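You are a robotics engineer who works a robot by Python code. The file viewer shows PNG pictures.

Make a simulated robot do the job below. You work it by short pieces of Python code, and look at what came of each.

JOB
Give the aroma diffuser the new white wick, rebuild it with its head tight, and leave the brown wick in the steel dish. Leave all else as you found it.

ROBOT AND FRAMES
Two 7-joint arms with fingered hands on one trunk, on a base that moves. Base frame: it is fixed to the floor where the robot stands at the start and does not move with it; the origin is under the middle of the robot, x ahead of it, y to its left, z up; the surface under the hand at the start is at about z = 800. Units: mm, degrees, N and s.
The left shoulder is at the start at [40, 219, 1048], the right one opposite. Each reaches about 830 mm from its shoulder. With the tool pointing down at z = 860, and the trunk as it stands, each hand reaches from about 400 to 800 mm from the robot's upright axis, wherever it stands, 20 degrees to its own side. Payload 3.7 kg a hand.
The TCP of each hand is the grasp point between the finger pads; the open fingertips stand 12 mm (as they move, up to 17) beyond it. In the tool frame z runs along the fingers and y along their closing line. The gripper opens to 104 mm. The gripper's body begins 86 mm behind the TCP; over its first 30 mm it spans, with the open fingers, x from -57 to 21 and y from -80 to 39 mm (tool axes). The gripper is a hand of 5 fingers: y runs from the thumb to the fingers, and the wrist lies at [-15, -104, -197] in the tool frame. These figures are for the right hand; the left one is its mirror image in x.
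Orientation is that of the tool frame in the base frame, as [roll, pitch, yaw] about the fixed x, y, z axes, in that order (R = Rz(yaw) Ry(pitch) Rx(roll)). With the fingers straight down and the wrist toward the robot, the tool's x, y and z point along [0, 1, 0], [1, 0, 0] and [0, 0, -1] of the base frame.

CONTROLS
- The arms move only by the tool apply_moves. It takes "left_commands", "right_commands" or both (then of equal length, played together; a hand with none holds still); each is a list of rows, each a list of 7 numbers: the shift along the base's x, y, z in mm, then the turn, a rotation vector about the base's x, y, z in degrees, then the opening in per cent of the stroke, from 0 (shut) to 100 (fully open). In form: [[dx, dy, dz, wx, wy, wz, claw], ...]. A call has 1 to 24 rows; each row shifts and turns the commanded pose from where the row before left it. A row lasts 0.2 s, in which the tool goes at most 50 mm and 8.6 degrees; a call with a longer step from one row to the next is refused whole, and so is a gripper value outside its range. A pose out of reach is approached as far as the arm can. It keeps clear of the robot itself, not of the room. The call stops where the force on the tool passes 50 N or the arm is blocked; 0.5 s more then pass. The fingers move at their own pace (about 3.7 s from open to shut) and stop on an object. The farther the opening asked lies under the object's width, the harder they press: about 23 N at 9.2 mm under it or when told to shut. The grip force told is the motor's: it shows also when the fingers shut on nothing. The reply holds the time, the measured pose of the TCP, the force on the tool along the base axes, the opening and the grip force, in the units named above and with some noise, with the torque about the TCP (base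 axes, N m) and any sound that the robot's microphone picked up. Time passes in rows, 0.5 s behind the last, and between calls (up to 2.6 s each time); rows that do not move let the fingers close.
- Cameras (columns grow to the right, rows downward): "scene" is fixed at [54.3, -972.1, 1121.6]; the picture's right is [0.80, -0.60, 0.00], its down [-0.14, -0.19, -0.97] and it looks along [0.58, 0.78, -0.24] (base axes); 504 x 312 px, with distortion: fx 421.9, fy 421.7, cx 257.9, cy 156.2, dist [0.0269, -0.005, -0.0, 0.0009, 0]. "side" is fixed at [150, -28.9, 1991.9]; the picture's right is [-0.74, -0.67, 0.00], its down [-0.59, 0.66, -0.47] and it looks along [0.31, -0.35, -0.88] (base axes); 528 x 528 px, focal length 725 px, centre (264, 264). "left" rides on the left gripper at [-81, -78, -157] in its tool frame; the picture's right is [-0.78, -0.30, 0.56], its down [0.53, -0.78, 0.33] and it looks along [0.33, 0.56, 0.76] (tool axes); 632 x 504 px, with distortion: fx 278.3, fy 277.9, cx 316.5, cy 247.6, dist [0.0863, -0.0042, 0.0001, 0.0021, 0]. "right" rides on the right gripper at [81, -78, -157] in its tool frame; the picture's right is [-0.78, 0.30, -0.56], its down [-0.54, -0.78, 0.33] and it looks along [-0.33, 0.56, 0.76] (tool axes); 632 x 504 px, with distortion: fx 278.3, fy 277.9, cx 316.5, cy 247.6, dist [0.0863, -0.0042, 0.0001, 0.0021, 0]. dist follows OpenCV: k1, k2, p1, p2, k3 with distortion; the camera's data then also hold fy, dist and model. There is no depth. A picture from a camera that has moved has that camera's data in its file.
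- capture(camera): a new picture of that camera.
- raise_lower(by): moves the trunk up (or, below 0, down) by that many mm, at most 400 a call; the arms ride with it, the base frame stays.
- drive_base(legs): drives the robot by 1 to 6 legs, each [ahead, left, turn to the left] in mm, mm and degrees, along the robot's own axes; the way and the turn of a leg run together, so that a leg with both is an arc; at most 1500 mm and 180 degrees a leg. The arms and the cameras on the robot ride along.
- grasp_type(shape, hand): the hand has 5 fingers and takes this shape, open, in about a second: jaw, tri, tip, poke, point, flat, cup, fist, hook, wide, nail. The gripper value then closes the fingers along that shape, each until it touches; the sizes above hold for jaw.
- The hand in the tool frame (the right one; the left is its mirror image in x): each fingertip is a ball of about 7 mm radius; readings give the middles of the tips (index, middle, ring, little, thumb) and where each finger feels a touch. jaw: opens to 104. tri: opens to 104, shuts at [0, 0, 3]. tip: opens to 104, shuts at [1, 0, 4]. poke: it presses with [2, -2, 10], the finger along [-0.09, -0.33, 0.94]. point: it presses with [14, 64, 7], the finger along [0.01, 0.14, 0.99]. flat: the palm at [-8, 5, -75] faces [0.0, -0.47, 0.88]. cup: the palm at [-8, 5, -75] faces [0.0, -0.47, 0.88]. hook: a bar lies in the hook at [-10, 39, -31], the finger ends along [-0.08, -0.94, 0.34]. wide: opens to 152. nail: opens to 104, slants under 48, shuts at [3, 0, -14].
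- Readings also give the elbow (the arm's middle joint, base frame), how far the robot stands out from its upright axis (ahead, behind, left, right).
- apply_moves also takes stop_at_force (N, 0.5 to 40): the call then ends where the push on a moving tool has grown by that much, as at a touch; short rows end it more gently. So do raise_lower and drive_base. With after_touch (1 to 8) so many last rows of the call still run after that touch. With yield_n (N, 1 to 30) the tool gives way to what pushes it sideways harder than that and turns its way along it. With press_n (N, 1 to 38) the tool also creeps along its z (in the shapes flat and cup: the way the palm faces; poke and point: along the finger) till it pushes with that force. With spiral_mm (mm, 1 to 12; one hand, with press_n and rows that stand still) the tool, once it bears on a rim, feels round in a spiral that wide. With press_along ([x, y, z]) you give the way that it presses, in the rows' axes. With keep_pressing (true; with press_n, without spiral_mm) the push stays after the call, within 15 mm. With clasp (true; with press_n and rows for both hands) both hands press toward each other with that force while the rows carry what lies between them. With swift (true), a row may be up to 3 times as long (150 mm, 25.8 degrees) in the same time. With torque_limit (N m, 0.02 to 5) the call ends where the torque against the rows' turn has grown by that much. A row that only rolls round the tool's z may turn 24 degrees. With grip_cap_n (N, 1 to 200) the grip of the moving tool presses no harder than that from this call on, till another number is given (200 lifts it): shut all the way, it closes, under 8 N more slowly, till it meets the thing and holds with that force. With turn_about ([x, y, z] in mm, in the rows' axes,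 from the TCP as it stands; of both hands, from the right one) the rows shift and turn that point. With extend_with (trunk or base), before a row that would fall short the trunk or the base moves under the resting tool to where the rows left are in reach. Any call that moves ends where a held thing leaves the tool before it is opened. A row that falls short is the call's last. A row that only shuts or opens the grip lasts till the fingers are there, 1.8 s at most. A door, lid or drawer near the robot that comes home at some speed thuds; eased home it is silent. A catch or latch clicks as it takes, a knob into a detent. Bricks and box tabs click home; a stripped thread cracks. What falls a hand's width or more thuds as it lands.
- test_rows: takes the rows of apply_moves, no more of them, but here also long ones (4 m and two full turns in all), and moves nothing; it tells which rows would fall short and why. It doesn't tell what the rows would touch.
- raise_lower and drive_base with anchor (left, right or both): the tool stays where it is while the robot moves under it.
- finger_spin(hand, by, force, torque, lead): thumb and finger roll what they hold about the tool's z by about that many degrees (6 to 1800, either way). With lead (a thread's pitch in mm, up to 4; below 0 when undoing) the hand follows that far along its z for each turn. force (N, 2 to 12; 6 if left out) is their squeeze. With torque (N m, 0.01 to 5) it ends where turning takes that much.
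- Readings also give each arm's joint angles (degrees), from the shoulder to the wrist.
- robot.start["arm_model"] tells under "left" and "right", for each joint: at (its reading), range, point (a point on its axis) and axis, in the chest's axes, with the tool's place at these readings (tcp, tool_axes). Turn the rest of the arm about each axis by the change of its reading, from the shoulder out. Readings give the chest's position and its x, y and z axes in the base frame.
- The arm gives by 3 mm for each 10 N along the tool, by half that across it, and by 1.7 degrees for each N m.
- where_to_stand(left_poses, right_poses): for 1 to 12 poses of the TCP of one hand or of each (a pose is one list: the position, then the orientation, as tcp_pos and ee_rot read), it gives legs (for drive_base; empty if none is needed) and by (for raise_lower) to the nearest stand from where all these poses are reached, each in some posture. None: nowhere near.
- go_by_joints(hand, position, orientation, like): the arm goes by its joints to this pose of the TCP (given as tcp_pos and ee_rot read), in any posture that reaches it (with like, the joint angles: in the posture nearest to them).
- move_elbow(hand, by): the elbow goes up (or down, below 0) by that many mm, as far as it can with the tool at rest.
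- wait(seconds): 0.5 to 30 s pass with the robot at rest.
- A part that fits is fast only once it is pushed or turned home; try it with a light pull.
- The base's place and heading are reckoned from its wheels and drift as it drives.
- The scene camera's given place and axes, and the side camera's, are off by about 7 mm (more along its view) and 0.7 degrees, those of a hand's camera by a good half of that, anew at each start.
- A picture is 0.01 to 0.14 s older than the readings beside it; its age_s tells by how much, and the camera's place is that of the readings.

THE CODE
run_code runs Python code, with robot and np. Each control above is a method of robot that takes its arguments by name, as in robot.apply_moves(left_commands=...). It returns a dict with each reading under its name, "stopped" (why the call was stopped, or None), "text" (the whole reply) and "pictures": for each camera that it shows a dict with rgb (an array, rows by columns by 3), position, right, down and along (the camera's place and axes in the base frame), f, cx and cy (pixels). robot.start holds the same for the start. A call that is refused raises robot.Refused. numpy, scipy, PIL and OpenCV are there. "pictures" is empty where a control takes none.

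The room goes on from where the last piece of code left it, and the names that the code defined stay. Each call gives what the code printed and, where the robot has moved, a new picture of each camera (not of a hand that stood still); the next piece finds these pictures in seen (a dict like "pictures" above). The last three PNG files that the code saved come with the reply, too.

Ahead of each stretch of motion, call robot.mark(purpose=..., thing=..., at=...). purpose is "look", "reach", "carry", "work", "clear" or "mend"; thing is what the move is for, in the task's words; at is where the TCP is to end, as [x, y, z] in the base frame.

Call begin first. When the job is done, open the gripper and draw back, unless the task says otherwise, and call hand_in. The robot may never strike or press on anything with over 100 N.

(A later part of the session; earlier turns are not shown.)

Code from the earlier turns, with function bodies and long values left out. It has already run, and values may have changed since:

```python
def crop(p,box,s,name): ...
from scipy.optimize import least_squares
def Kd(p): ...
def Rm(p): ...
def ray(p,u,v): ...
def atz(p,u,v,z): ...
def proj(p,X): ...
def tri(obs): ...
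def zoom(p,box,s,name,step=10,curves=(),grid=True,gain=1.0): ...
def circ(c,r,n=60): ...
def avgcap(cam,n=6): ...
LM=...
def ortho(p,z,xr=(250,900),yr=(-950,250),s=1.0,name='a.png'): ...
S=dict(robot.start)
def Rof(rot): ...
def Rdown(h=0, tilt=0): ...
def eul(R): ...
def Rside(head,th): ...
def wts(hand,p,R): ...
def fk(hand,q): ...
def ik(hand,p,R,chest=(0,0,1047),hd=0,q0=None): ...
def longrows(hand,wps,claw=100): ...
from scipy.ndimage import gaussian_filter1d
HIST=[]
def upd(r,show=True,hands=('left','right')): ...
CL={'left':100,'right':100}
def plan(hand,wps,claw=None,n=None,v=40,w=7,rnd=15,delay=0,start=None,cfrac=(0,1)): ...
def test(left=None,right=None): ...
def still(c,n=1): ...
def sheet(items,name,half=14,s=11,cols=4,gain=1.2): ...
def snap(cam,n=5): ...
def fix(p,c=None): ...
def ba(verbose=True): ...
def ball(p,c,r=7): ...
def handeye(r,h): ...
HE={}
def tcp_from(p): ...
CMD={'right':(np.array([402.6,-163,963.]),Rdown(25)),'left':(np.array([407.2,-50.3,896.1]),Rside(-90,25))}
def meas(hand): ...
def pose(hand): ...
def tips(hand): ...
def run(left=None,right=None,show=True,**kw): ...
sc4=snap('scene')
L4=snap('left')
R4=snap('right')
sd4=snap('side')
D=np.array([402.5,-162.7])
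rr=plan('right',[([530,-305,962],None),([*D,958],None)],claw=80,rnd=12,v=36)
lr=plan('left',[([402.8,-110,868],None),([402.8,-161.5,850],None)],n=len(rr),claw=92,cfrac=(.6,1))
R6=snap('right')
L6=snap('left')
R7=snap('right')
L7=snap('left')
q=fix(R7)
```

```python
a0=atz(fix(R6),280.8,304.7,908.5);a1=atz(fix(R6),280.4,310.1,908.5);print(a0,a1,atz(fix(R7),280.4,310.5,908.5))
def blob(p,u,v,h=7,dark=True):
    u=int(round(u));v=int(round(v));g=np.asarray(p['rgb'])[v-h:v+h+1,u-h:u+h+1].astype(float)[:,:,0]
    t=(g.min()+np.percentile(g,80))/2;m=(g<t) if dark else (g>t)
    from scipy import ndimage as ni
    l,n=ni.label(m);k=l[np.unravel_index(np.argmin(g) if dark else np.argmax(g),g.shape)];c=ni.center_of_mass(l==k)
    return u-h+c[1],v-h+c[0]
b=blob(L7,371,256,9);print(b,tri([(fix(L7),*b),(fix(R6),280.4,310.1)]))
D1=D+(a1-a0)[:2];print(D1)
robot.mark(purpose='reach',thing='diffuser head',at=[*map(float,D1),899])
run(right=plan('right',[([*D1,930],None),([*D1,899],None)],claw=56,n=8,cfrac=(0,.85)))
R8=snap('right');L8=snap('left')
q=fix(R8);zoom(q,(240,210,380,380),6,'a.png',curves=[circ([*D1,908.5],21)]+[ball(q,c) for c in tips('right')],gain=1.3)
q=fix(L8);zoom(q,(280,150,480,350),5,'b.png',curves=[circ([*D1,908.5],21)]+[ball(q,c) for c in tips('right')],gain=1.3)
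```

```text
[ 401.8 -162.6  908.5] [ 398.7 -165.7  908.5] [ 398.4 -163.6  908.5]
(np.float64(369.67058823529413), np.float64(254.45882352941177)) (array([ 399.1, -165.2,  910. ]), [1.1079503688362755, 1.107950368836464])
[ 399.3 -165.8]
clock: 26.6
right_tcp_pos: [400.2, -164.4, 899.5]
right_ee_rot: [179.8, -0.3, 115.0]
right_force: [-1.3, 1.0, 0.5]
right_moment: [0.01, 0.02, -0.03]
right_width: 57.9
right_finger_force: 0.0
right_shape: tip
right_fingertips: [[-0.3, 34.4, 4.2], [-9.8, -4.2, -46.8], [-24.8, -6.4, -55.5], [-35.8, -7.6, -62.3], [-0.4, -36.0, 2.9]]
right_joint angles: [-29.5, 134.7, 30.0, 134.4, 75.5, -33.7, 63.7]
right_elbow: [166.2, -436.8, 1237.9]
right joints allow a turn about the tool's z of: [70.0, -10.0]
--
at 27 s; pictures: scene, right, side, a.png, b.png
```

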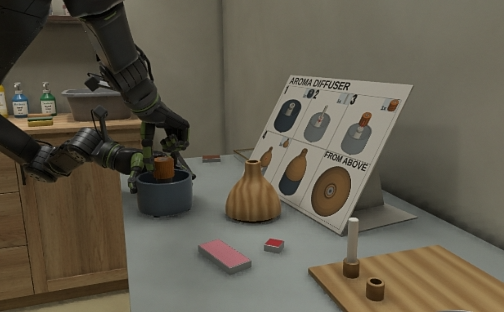

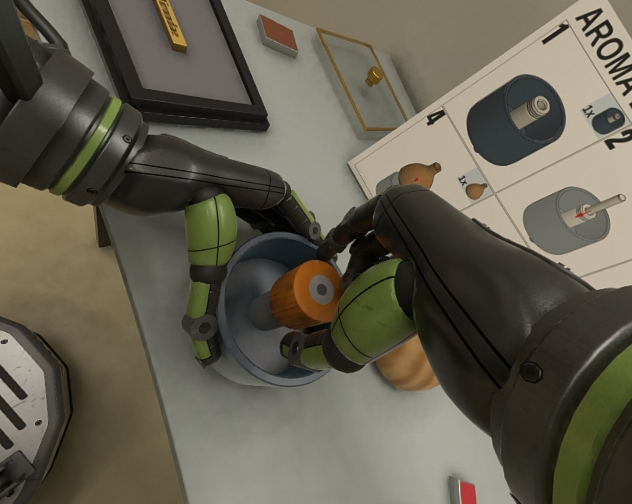

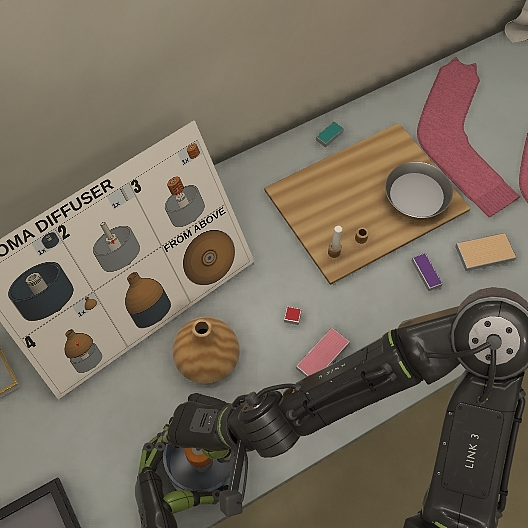

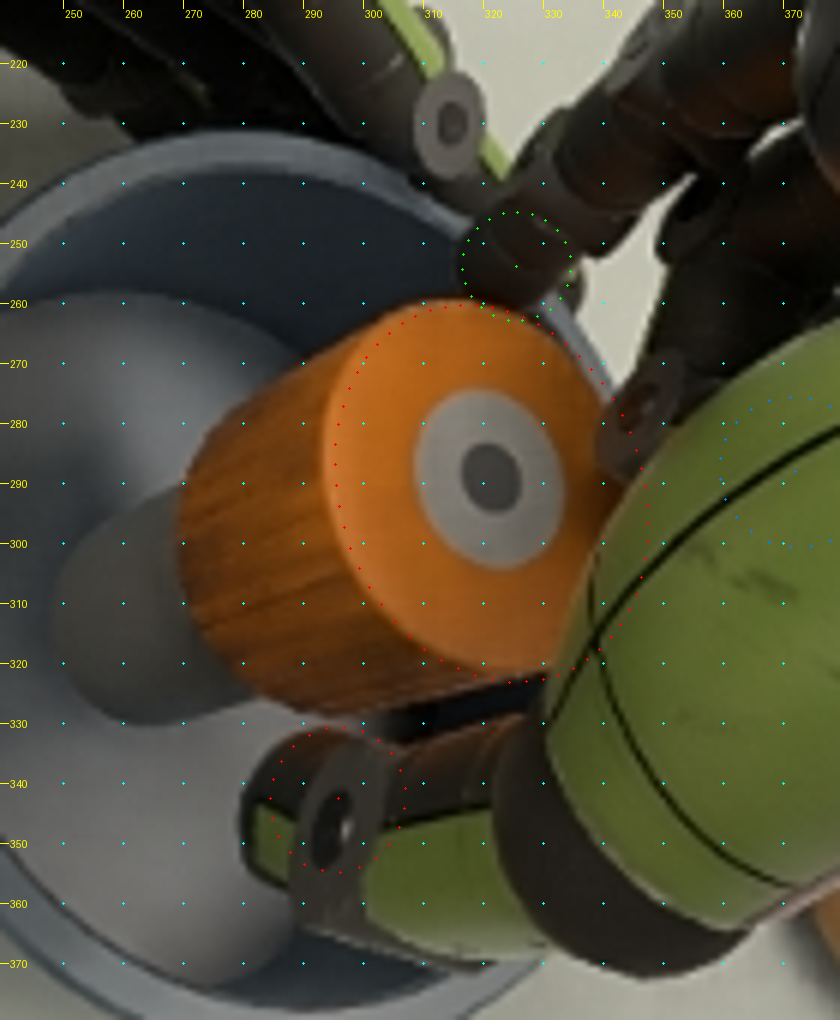

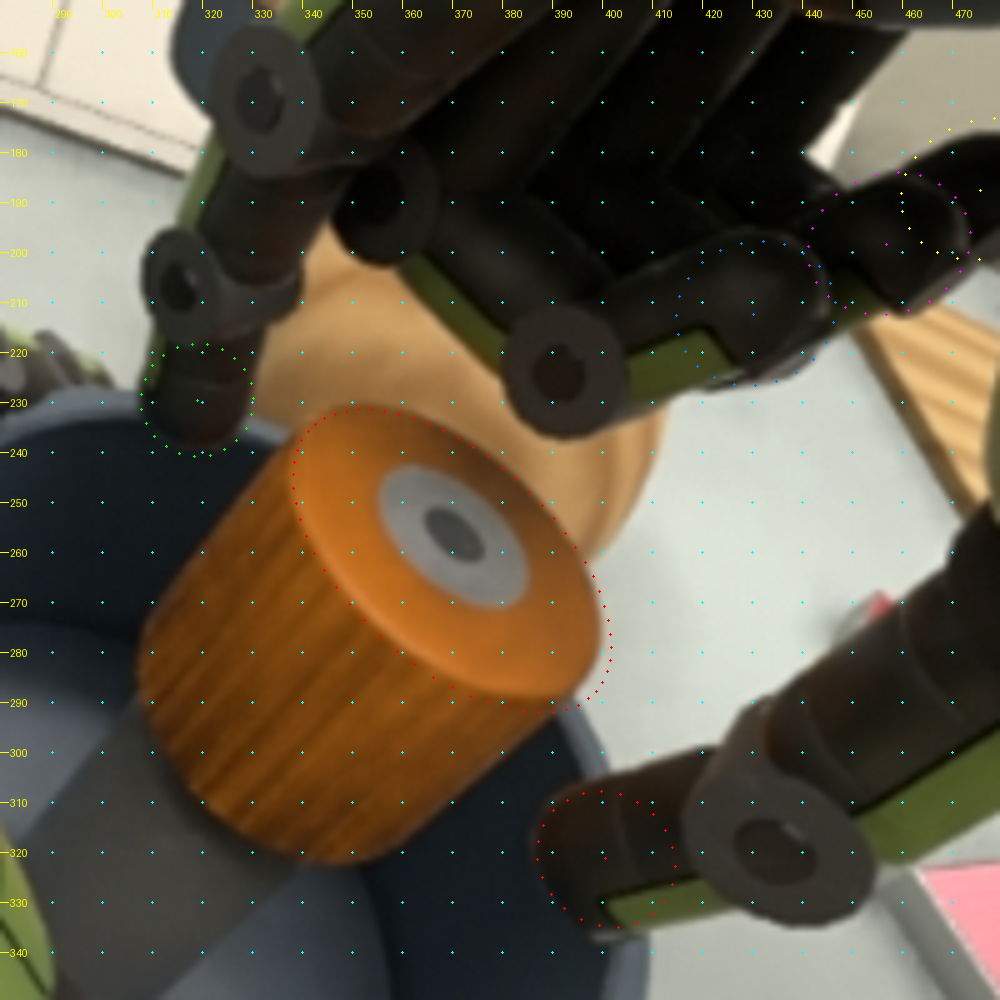

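```python
robot.mark(purpose='work',thing='diffuser head (unscrew)',at=[*map(float,D1),905])
r=upd(robot.finger_spin(hand='right',by=-180,force=10,lead=-3))
R9=snap('right');L9=snap('left')
q=fix(R9);zoom(q,(240,210,380,380),6,'a.png',curves=[circ([*D1,908.5],21)],gain=1.3)
q=fix(L9);zoom(q,(280,150,480,350),5,'b.png',curves=[circ([*D1,908.5],21)],gain=1.3)
print(blob(L8,371,256,9),blob(L9,371,256,9),blob(R8,321,289,9),blob(R9,321,289,9))
```

```text
clock: 80.0
left_tcp_pos: [405.3, -159.5, 852.2]
left_ee_rot: [178.0, 65.3, 89.0]
left_force: [0.4, 0.2, -0.6]
left_mean force: [0.07, 0.64, 0.31]
left_moment: [-0.04, -0.08, 0.02]
left_width: 112.1
left_finger_force: 14.9
left_shape: wide
left_fingertips: [[-5.9, 59.2, 2.4], [11.1, 54.2, 5.1], [26.5, 51.5, 1.1], [42.6, 52.4, -16.5], [-0.4, -69.1, -3.5]]
left_touch: [[-8.6, 46.8, -16.6], [11.5, 48.3, 5.7], [26.3, 45.5, 3.0], -, [-0.3, -63.5, -7.3]]
left_joint angles: [42.0, 17.9, -68.5, 118.7, 7.2, -52.8, 115.1]
left_elbow: [249.9, 296.0, 824.6]
right_tcp_pos: [396.9, -167.7, 900.5]
right_ee_rot: [-179.8, 0.0, 74.7]
right_force: [0.6, -0.1, 0.5]
right_mean force: [0.09, -0.31, -0.2]
right_moment: [0.0, -0.04, -0.03]
right_width: 44.8
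right_finger_force: 0.2
right_shape: tip
right_fingertips: [[0.0, 29.9, 4.2], [-8.6, -4.1, -50.6], [-25.1, -7.6, -58.6], [-37.2, -7.9, -65.0], [-0.5, -29.8, 2.7]]
right_joint angles: [-39.3, 142.7, 46.6, 136.4, 73.9, -67.2, 111.2]
right_elbow: [212.9, -398.7, 1242.7]
fingers rolled: -180.0
strokes: 7
--
(np.float64(370.3529411764706), np.float64(256.29411764705884)) (np.float64(374.57142857142856), np.float64(256.6703296703297)) (np.float64(321.51063829787233), np.float64(289.20212765957444)) (np.float64(321.2717391304348), np.float64(287.45652173913044))
at 80 s; pictures: scene, right, side, a.png, b.png
```

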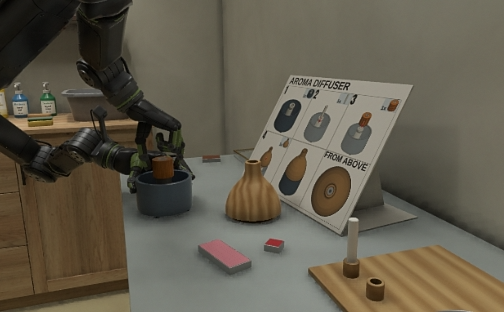

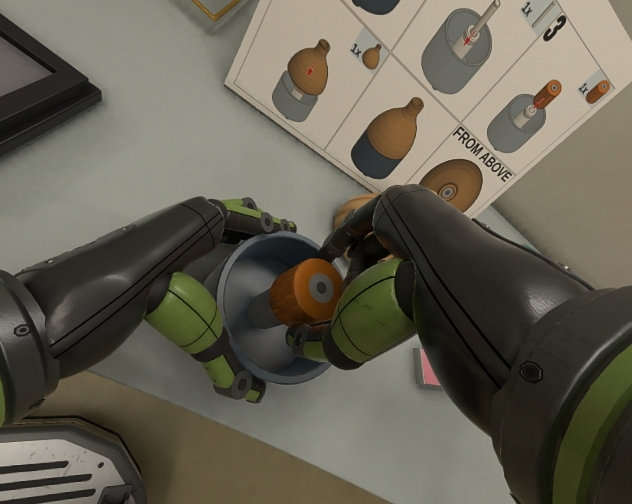

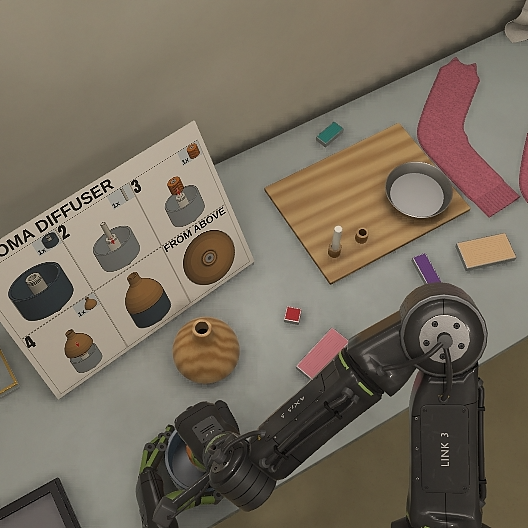

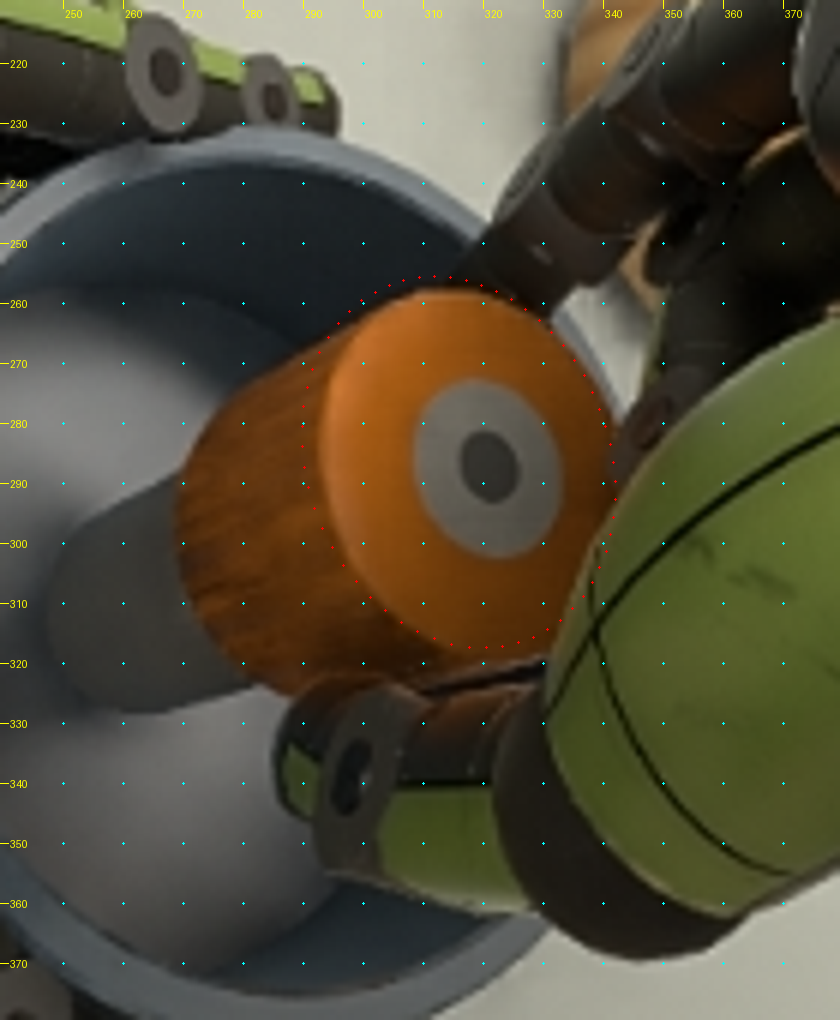

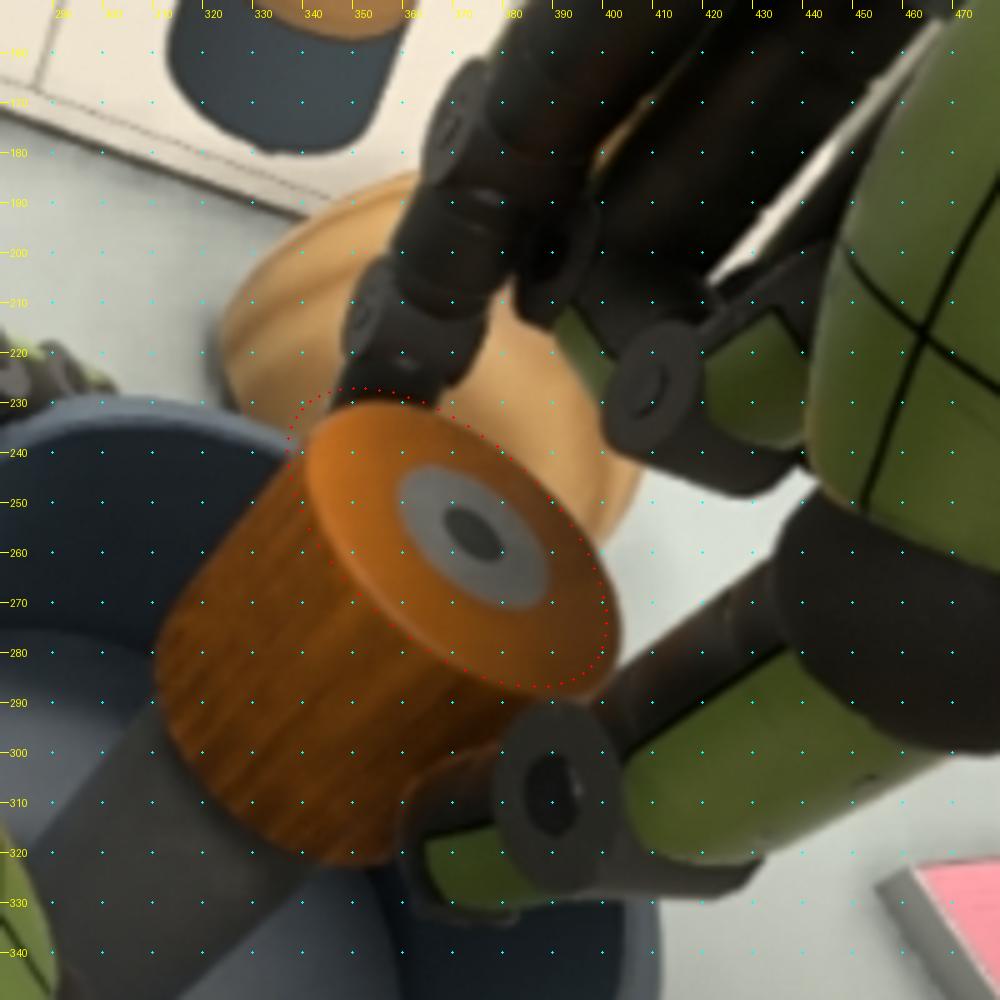

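```python
from scipy.ndimage import map_coordinates,gaussian_filter
def edgepts(p,c,r,angs,half=4,ch=None,sign=0,minmag=2.0):
    img=np.asarray(p['rgb']).astype(float);g=img.mean(2) if ch is None else img@np.array(ch)
    out=[];t=np.linspace(-half,half,int(half*10)+1)
    for a in np.radians(angs):
        e=np.array([np.cos(a),np.sin(a),0]);tt=np.array([-np.sin(a),np.cos(a),0]);X=np.array(c)+r*e
        u0,u1,u2=proj(p,[X,X+tt*.1,X+e*.1]);d=u1-u0;n=np.array([-d[1],d[0]])/np.linalg.norm(d)
        if n@(u2-u0)<0:n=-n
        v=map_coordinates(g,[u0[1]+t*n[1],u0[0]+t*n[0]],order=1);gr=gaussian_filter1d(v,3,order=1,mode='nearest')/(t[1]-t[0])
        s=np.abs(gr) if sign==0 else gr*sign;i=np.argmax(s)
        if s[i]>minmag and 0<i<len(t)-1: out.append(u0+t[i]*n)
    return np.array(out)
def fitc(p,uv,z,c0,r0,fixr=False):
    X=np.array([atz(p,u,v,z) for u,v in uv])[:,:2]
    s=least_squares(lambda x:np.linalg.norm(X-x[:2],axis=1)-(r0 if fixr else x[2]),[c0[0],c0[1],r0],loss='cauchy',f_scale=.3)
    return s.x,float(np.median(np.abs(s.fun))),len(X)
def rim(p,c):
    q=fix(p)
    for h in(4,2):
        x,e,n=fitc(q,edgepts(q,[c[0],c[1],870.5],51,np.arange(0,360,4),h,sign=1,minmag=4),870.5,c,51);c=x[:2]
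    return x,e,n
def headz(p,c,uv):
    x,e,n=rim(p,c);b=blob(p,*uv,9);o,d=ray(fix(p),*b);t=(x[:2]-o[:2])@d[:2]/(d[:2]@d[:2]);X=o+t*d
    print('rim',np.round(x,2).tolist(),round(e,2),n,'head',np.round(X,2).tolist());return x,X
for p,c,uv in[(L4,D,(428,294)),(R6,D,(281,305)),(L6,D,(358,246)),(L7,D1,(371,256)),(L8,D1,(371,256)),(L9,D1+[-1,-2],(374,256)),(R8,D1,(321,289)),(R9,D1+[-1,-2],(321,288))]: headz(p,c,uv)
CMD['right']=meas('right');CL['right']=44
print(robot.test_rows(right_commands=[[0,0,0,0,0,10,44]]*20)['text'])
```

```text
rim [402.77, -163.55, 51.76] 0.11 84 head [402.6, -163.6, 908.46]
rim [402.14, -163.24, 52.29] 0.09 60 head [402.23, -162.96, 907.95]
rim [400.74, -161.42, 51.35] 0.11 68 head [400.79, -161.38, 908.49]
rim [401.45, -167.0, 51.78] 0.1 73 head [401.51, -166.96, 908.82]
rim [401.16, -166.41, 51.8] 0.1 51 head [401.32, -166.3, 908.99]
rim [397.09, -167.0, 51.4] 0.13 58 head [396.98, -167.07, 909.95]
rim [398.86, -164.94, 51.97] 0.1 44 head [399.01, -164.49, 908.54]
rim [398.12, -167.97, 52.05] 0.19 32 head [398.05, -168.02, 909.98]
right hand would fall short: row 19, 20 (row 19: joint 1, 2 at its end (1 is at the shoulder); short by 1.0 mm and 5.0 degrees; another posture of the arm reaches the last pose; with extend_with the robot looks for a place from which the rows are in reach)
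right fingertips at the last pose, as now bent (base frame): [[368.0, -170.0, 896.0], [400.0, -158.0, 950.0], [402.0, -142.0, 959.0], [402.0, -130.0, 965.0], [427.0, -164.0, 897.0]]
at 80 s; pictures: scene, side
```

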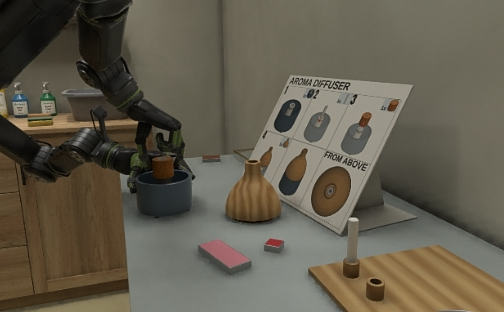

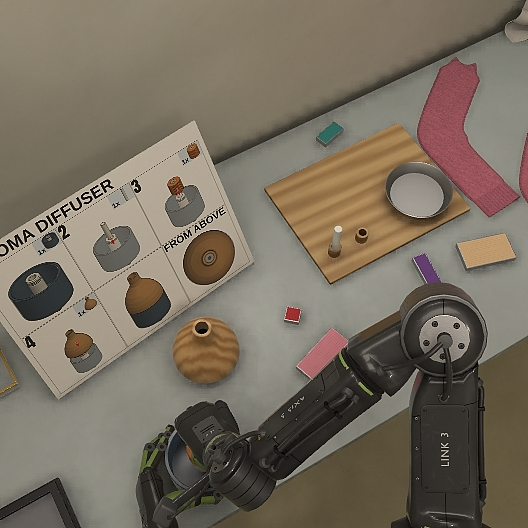

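```python
def toolcam(h,p):
    t,M=HE[h];q=dict(p);q['position']=t;q['right'],q['down'],q['along']=M;return fix(q)
def intool(p,u,v,z): return atz(toolcam(p['cam'],p),u,v,z)
print('head in tool',intool(R9,321.3,287.5,-9.5),'neck held',intool(R4,*blob(R4,323,287,22),-12))
CMD['right']=(np.array([397.3,-167.7,900.5]),Rdown(-15.3))
robot.mark(purpose='work',thing='diffuser head (unscrew)',at=[397.3,-167.7,906])
run(right=still(25,1),grip_cap_n=9)
def turnrows(deg,c,dz=0,mx=22):
    n=int(np.ceil(abs(deg)/mx))+1;w=np.ones(n);w[0]=w[-1]=.5;w/=w.sum()
    return [[0,0,float(dz*a),0,0,float(deg*a),float(c)] for a in w]
run(right=turnrows(120,25),press_n=2,press_along=[0,0,1])
R10=snap('right');L10=snap('left')
D2=np.array([397.5,-167.7])
headz(L10,D2,(375,255));headz(R10,D2,(321,288));print(S['left_force'],S['left_moment'])
```

```text
head in tool [ 0.4  0.7 -9.5] neck held [-17.   -4.2 -12. ]
clock: 81.2
right_tcp_pos: [396.9, -167.7, 900.2]
right_ee_rot: [-179.7, 0.1, 74.7]
right_force: [-0.5, -1.2, 0.3]
right_mean force: [0.46, -0.1, 0.09]
right_moment: [0.01, -0.05, -0.03]
right_width: 37.0
right_finger_force: 8.7
right_shape: tip
right_fingertips: [[-0.7, 25.1, 3.7], [-8.7, -3.8, -52.2], [-25.2, -6.5, -60.4], [-36.1, -8.0, -65.9], [0.7, -25.8, 4.3]]
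right_touch: [[0.2, 21.9, 4.0], -, -, -, [0.0, -20.0, 3.4]]
right_joint angles: [-39.3, 142.7, 46.6, 136.4, 73.8, -67.2, 111.2]
right_elbow: [212.9, -398.7, 1242.7]
right joints allow a turn about the tool's z of: [40.0, -180.0]
--
clock: 83.0
right_tcp_pos: [397.7, -168.4, 901.1]
right_ee_rot: [-179.9, 0.2, -165.2]
right_force: [2.4, -0.6, -1.4]
right_moment: [-0.01, -0.02, -0.01]
right_width: 35.9
right_finger_force: 8.7
right_shape: tip
right_fingertips: [[-0.7, 25.1, 3.7], [-9.4, -3.1, -59.3], [-25.2, -5.5, -65.4], [-36.9, -5.7, -70.1], [-0.9, -25.6, 2.5]]
right_touch: [[0.2, 21.0, 4.4], -, -, -, [0.3, -19.7, 3.1]]
right_joint angles: [-61.2, 126.8, 61.9, 105.4, 139.5, -64.2, -68.5]
right_elbow: [222.5, -465.2, 1139.5]
right joints allow a turn about the tool's z of: [160.0, -60.0]
--
sync right cmd [ 397.3 -167.7  900.5] meas [ 397.7 -168.4  901.1] None
rim [397.16, -167.21, 51.4] 0.13 64 head [398.88, -166.01, 911.25]
rim [396.28, -166.07, 52.17] 0.09 41 head [397.12, -166.54, 912.91]
[0.7, 1.8, 0.8] [-0.04, -0.06, 0.0]
at 83 s; pictures: scene, right, side
```

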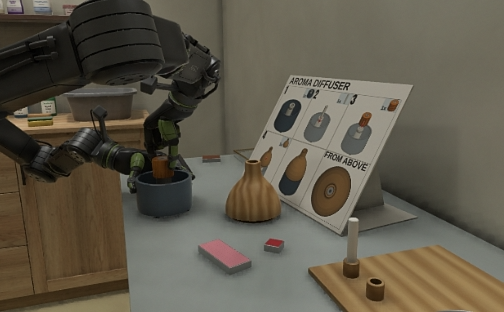

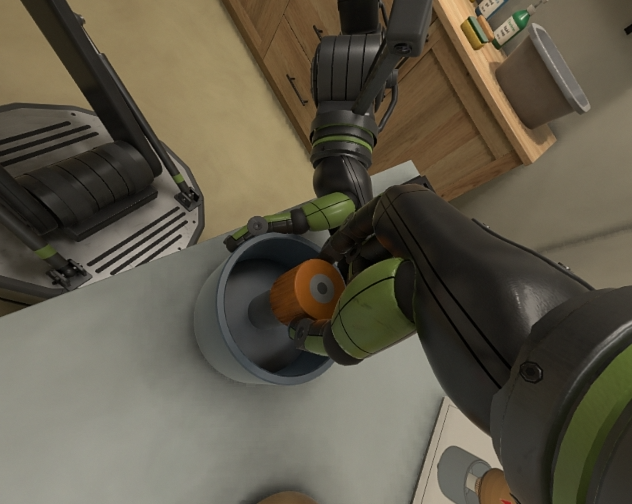

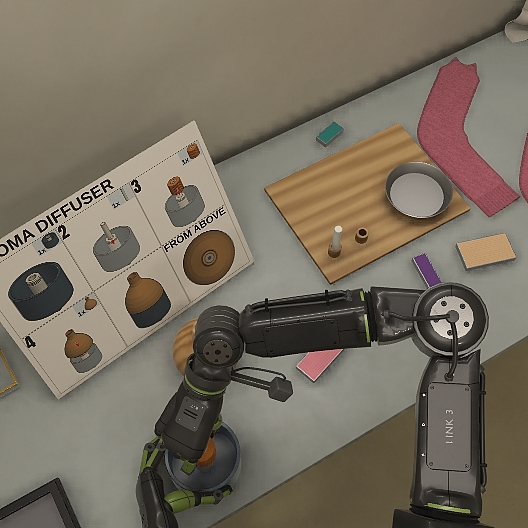

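```python
def zs(p,name,box=(280,150,480,350),s=5,**k): zoom(fix(p),box,s,name,gain=1.5,**k)
zs(L10,'a.png')
def brief(h='right'): print(S['clock'],np.array(S[h+'_tcp_pos']),np.array(S[h+'_ee_rot']),'F',S[h+'_force'],'M',S[h+'_moment'],'w',S[h+'_width'],'| L',S['left_force'],S['left_moment'],S['stopped'],[l for l in HIST[-1]['text'].split('\n') if 'sound' in l or 'heard' in l])
def unscrew_stroke(back=120,fwd=120):
    p,R=pose('right')
    run(right=still(52,1),show=False)
    rows=turnrows(-back,52);run(right=rows+still(25,1),show=False,grip_cap_n=9);brief()
    z0=S['right_tcp_pos'][2]
    run(right=turnrows(fwd,25),press_n=2,press_along=[0,0,1],show=False);brief()
    CMD['right']=(np.r_[p[:2],CMD['right'][0][2]],CMD['right'][1])
    return S['right_tcp_pos'][2]-z0
CMD['right']=(np.array([397.3,-167.7,901.3]),CMD['right'][1])
print(unscrew_stroke())
L11=snap('left');zs(L11,'b.png');headz(L11,D2,(377,254))
```

```text
87.7 [ 396.5 -168.5  901.5] [-179.9   -0.2   74.7] F [0.7, -0.9, 0.2] M [0.01, -0.03, -0.04] w 37.4 | L [-0.6, 1.1, 0.0] [-0.03, -0.12, 0.01] None []
sync right cmd [ 397.3 -167.7  901.3] meas [ 396.8 -167.   902.1] None
89.6 [ 396.8 -167.   902.1] [ 180.     0.3 -164.9] F [0.6, 0.5, 0.0] M [0.02, 0.0, -0.02] w 35.4 | L [-1.0, 0.8, 0.6] [-0.07, -0.1, 0.01] None []
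0.6000000000000227
rim [397.2, -167.26, 51.41] 0.11 64 head [398.59, -166.3, 912.7]
at 90 s; pictures: scene, side, a.png, b.png
```

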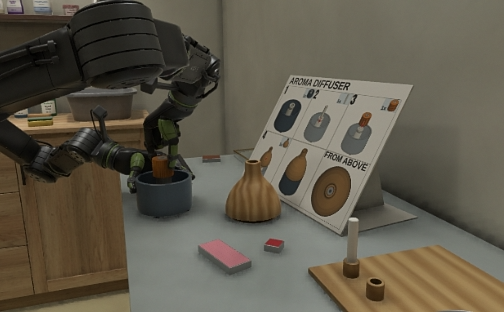

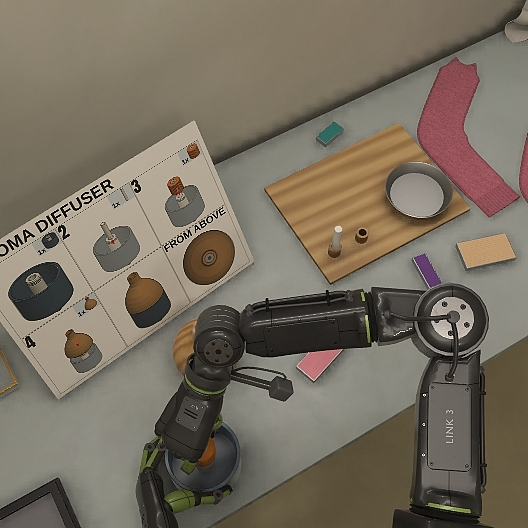

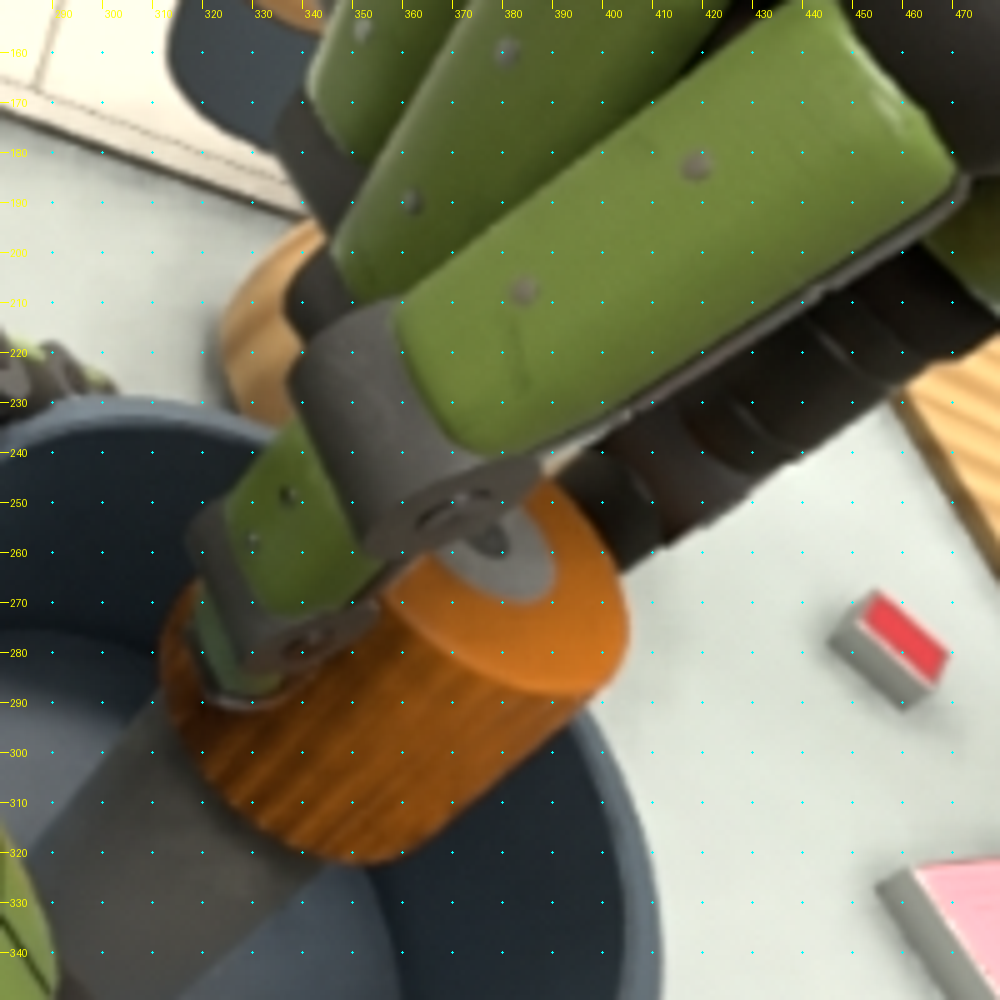

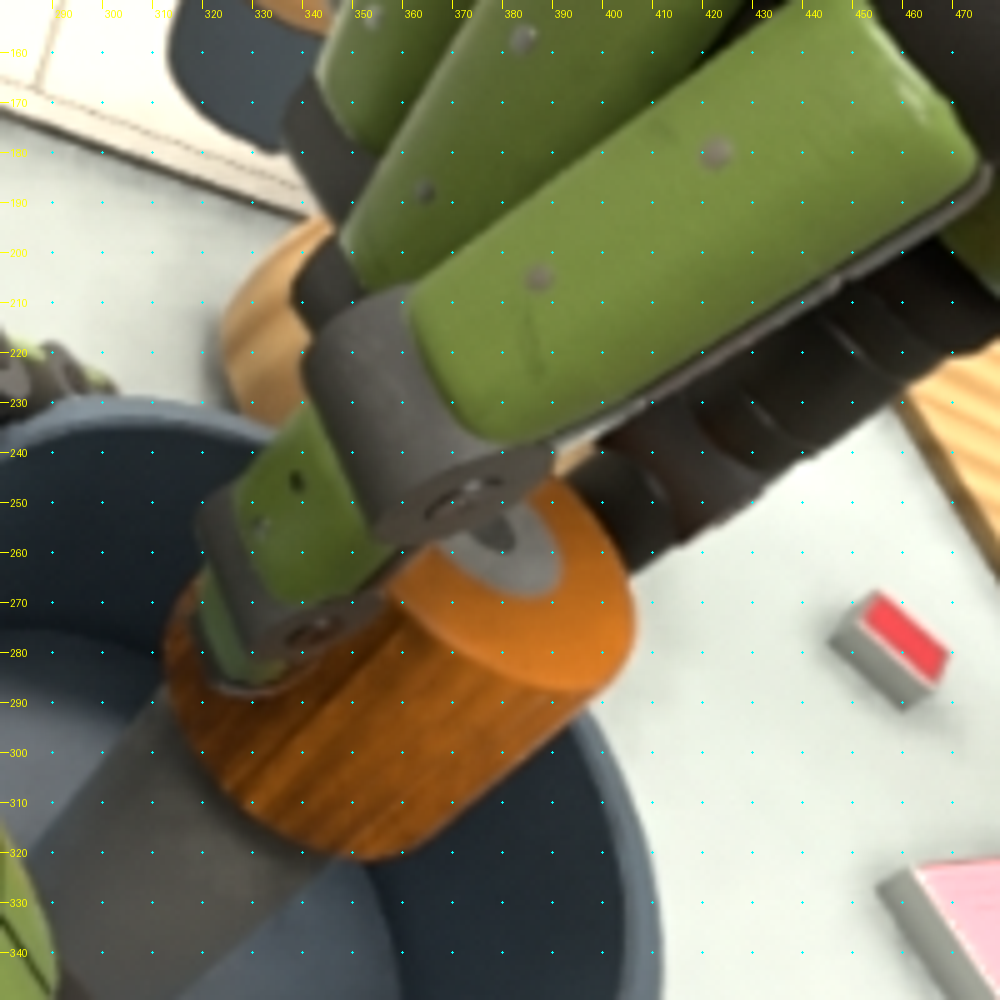

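```python
tot=420;back=120
for i in range(3):
    dz=unscrew_stroke(back,135);back=135;tot+=135;print(tot,dz)
    if dz>3.2 or S['stopped']: break
L12=snap('left');zs(L12,'a.png');sc12=snap('scene');zoom(sc12,(125,120,205,225),9,'b.png',gain=1.5)
```

```text
94.5 [ 397.  -168.8  902.9] [-179.9   -0.1   74.9] F [1.9, -1.7, 0.4] M [-0.04, -0.02, -0.02] w 35.4 | L [-0.6, 0.9, 0.1] [-0.06, -0.06, 0.07] None []
sync right cmd [ 397.3 -167.7  902.1] meas [ 395.8 -167.3  905.3] None
96.8 [ 395.8 -167.3  905.3] [ 179.9    0.  -149.9] F [1.3, 3.4, -0.6] M [0.03, 0.01, -0.03] w 35.3 | L [-0.2, 0.9, 0.3] [-0.01, -0.08, 0.07] None []
555 2.3999999999999773
101.3 [ 396.7 -167.9  905.4] [180.    0.2  75. ] F [-0.2, -1.8, -1.0] M [0.04, 0.0, -0.02] w 37.4 | L [0.8, 3.1, 1.6] [0.0, 0.08, -0.13] None []
sync right cmd [ 397.3 -167.7  905.3] meas [ 396.7 -168.2  906.5] None
103.5 [ 396.7 -168.2  906.5] [-179.8    0.1 -150.3] F [0.8, 0.6, 0.4] M [0.0, -0.03, 0.01] w 34.7 | L [-1.4, 3.3, 0.8] [-0.06, 0.04, -0.02] None []
690 1.1000000000000227
108.2 [ 396.8 -168.5  906.1] [-179.8    0.    74.6] F [1.8, -0.6, 0.3] M [0.01, -0.01, -0.08] w 38.2 | L [-0.5, 3.6, 1.9] [-0.02, 0.04, 0.08] None []
sync right cmd [ 397.3 -167.7  906.5] meas [ 396.8 -168.2  912.2] None
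110.3 [ 396.8 -168.2  912.2] [ 179.9    0.3 -150.3] F [-0.4, -0.2, -0.5] M [0.01, 0.01, 0.02] w 36.9 | L [-0.3, 3.1, 1.4] [-0.02, 0.08, -0.05] None []
825 6.100000000000023
at 110 s; pictures: scene, right, left, side, a.png, b.png
```

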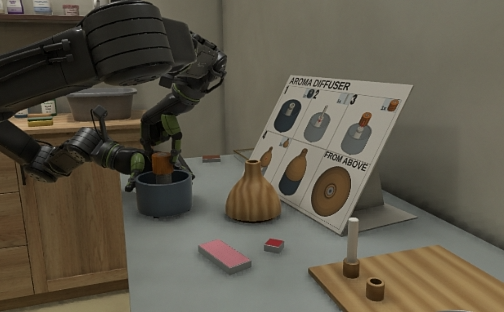

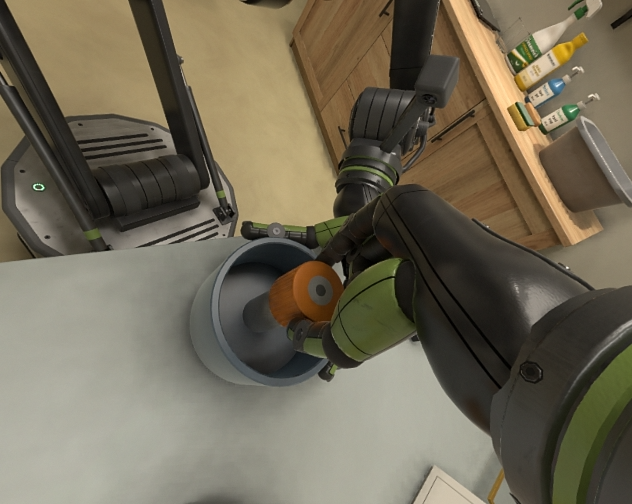

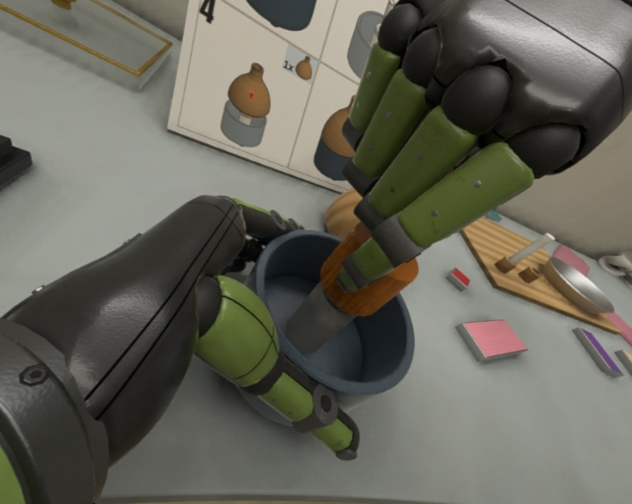

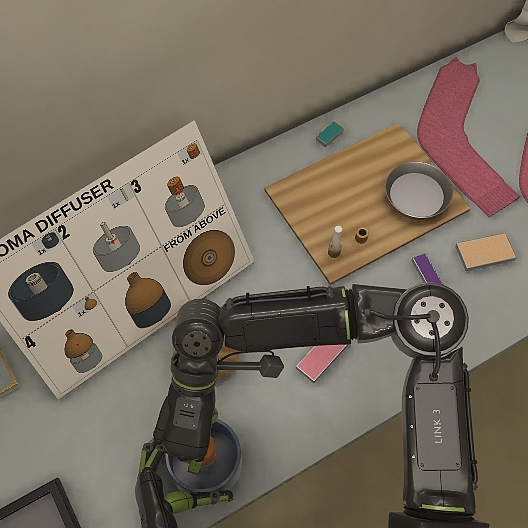

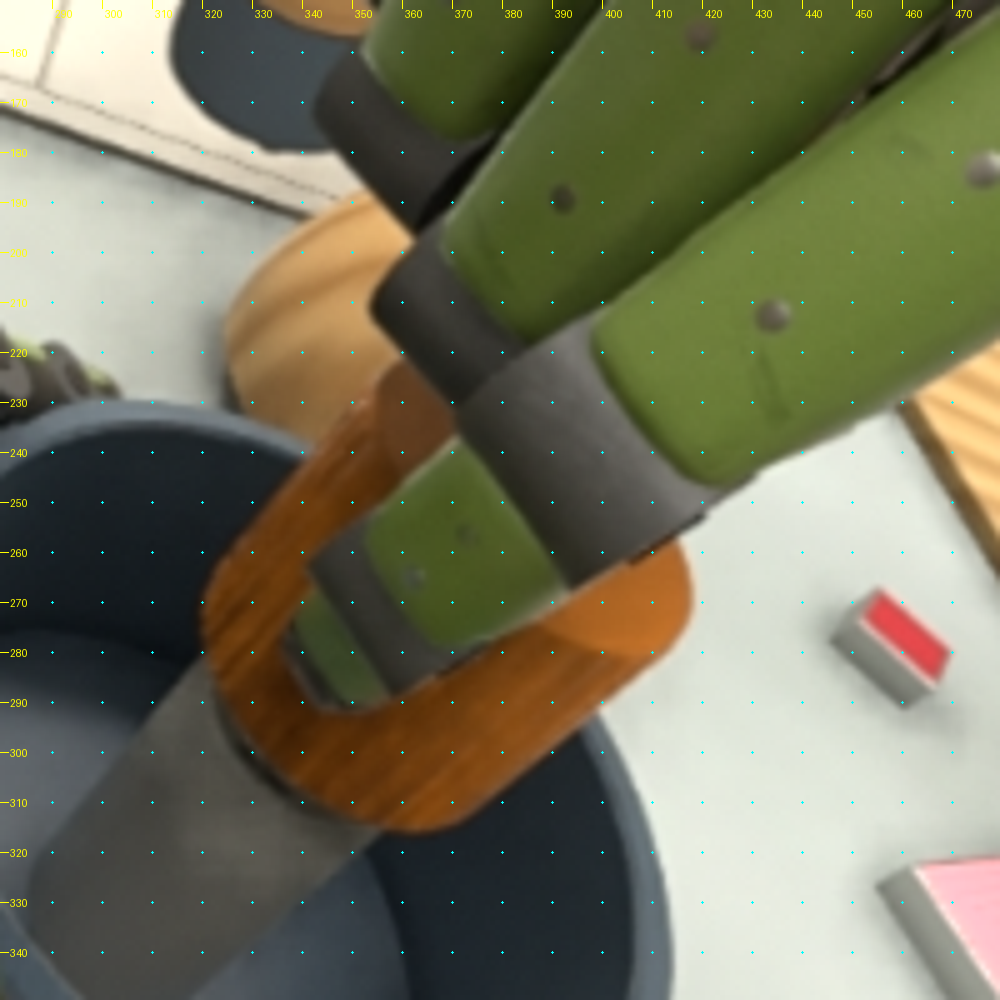

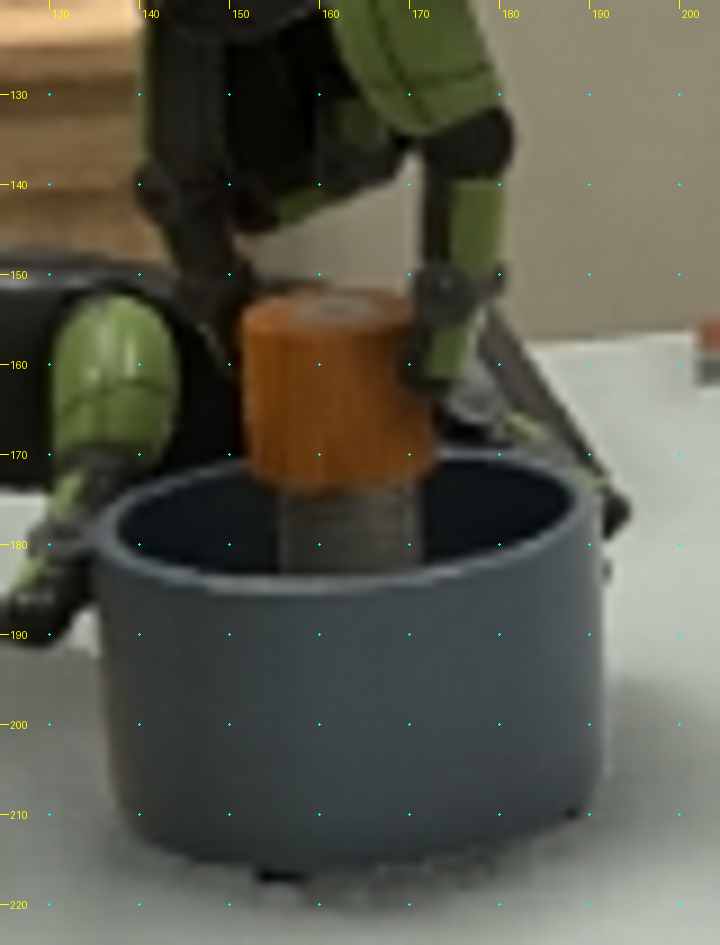

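```python
print(HIST[-1]['text'])
for r in HIST[-12:]: print(r['clock'],r['left_width'],r['left_finger_force'],r['left_fingertips'][4],r['left_fingertips'][1],r.get('left_touch'))
R12=snap('right');print(rim(L12,D2),rim(R12,D2))
p,R=meas('right')
zoom(fix(R12),(180,210,380,400),5,'a.png',curves=[circ([*D2,921],21),circ([*D2,885],21)],gain=1.4)
zoom(fix(sc12),(125,120,205,225),9,'b.png',gain=1.5,curves=[circ([*D2,921],21),circ([*D2,885],21)])
zs(L12,'c.png',curves=[circ([*D2,921],21),circ([*D2,885],21)])
```

```text
clock: 110.3
left_tcp_pos: [404.6, -158.8, 852.2]
left_ee_rot: [178.7, 65.1, 89.5]
left_force: [-0.3, 3.1, 1.4]
left_moment: [-0.02, 0.08, -0.05]
left_width: 120.7
left_finger_force: 4.3
left_shape: wide
left_fingertips: [[-6.5, 59.2, 3.2], [10.7, 55.9, 3.8], [27.7, 50.4, 0.5], [42.6, 52.4, -16.5], [0.4, -76.9, -9.1]]
left_touch: [[-8.0, 45.1, -16.6], -, [25.6, 46.3, 3.8], -, [0.8, -54.2, -28.3]]
left_joint angles: [42.2, 18.1, -68.4, 119.0, 7.8, -53.1, 115.1]
left_elbow: [252.5, 300.1, 826.9]
right_tcp_pos: [396.8, -168.2, 912.2]
right_ee_rot: [179.9, 0.3, -150.3]
right_force: [-0.4, -0.2, -0.5]
right_moment: [0.01, 0.01, 0.02]
right_width: 36.9
right_finger_force: 9.2
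right_shape: tip
right_fingertips: [[0.3, 24.3, 3.4], [-7.7, -2.1, -59.4], [-25.7, -4.9, -64.8], [-37.6, -5.9, -70.0], [-0.3, -27.3, 3.3]]
right_touch: [[-0.2, 20.3, 3.8], -, -, -, [-0.1, -20.3, 2.7]]
right_joint angles: [-64.4, 130.7, 66.5, 99.6, 142.3, -75.2, -80.7]
right_elbow: [243.3, -446.0, 1135.8]
right joints allow a turn about the tool's z of: [170.0, -50.0]
trunk travel left (down, up): [-285.0, 187.0]
robot x, y, heading: [-0.0, 2.5, 0.3]
stands out: [519.0, 405.0, 366.0, 524.0]
chest position: [2.4, -0.6, 1046.6]
chest axes: [[1.0, -0.0001, -0.0014], [0.0001, 1.0, 0.0005], [0.0014, -0.0005, 1.0]]
84.5 112.1 15.1 [-0.4, -69.1, -3.5] [11.1, 54.2, 5.1] [[-7.9, 46.1, -16.8], [11.0, 47.8, 5.9], [25.6, 46.5, 2.8], None, [0.9, -63.5, -6.9]]
87.7 111.7 15.5 [-0.4, -69.1, -3.5] [11.1, 54.2, 5.1] [[-8.7, 46.0, -17.8], [10.7, 48.1, 5.5], [26.7, 47.4, 3.7], None, [0.2, -64.1, -7.1]]
89.6 111.7 14.9 [-0.4, -69.1, -3.5] [11.1, 54.2, 5.1] [[-8.3, 45.8, -16.7], [11.5, 48.0, 6.0], [26.0, 47.7, 3.0], None, [-1.0, -64.3, -6.5]]
91.1 111.7 14.9 [-0.4, -69.1, -3.5] [11.1, 54.2, 5.1] [[-8.0, 45.6, -17.4], [10.9, 47.8, 6.2], [26.8, 46.4, 3.8], None, [0.0, -63.8, -7.2]]
94.5 111.5 14.6 [-0.4, -69.1, -3.5] [11.1, 54.2, 5.1] [[-7.9, 45.4, -16.6], [11.1, 47.5, 6.5], [25.6, 46.6, 3.1], None, [-0.5, -64.6, -6.8]]
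96.8 111.4 14.8 [-0.4, -69.1, -3.5] [11.1, 54.2, 5.1] [[-7.7, 44.5, -16.5], [11.3, 47.9, 6.0], [27.2, 46.9, 3.8], None, [-0.1, -63.7, -7.5]]
98.1 110.4 14.9 [-0.2, -70.1, -3.0] [11.1, 54.2, 5.1] [[-8.5, 45.3, -16.1], [10.6, 48.3, 5.9], [25.6, 46.6, 3.4], None, [-2.4, -54.4, -30.5]]
101.3 120.8 4.9 [-0.9, -77.1, -8.5] [10.7, 55.9, 3.8] [[-8.0, 44.7, -15.4], None, [26.3, 45.7, 2.8], None, [1.1, -53.8, -27.7]]
103.5 120.9 5.0 [-0.9, -77.1, -8.5] [10.7, 55.9, 3.8] [[-8.2, 44.4, -17.6], None, [26.0, 45.4, 2.3], None, [1.7, -52.8, -27.3]]
104.8 120.8 4.7 [-0.9, -77.1, -8.5] [10.7, 55.9, 3.8] [[-7.5, 44.7, -16.4], None, [25.7, 45.7, 3.3], None, [1.1, -53.3, -28.0]]
108.2 120.7 5.3 [1.1, -76.2, -9.0] [10.7, 55.9, 3.8] [[-8.1, 45.6, -17.1], None, [26.2, 46.3, 2.6], None, [0.9, -53.7, -27.8]]
110.3 120.7 4.3 [0.4, -76.9, -9.1] [10.7, 55.9, 3.8] [[-8.0, 45.1, -16.6], None, [25.6, 46.3, 3.8], None, [0.8, -54.2, -28.3]]
(array([ 397.6, -169.2,   51.6]), 0.09052696510133629, 64) (array([ 396.3, -168.2,   52. ]), 0.1228222602643072, 56)
at 110 s; pictures: a.png, b.png, c.png
```

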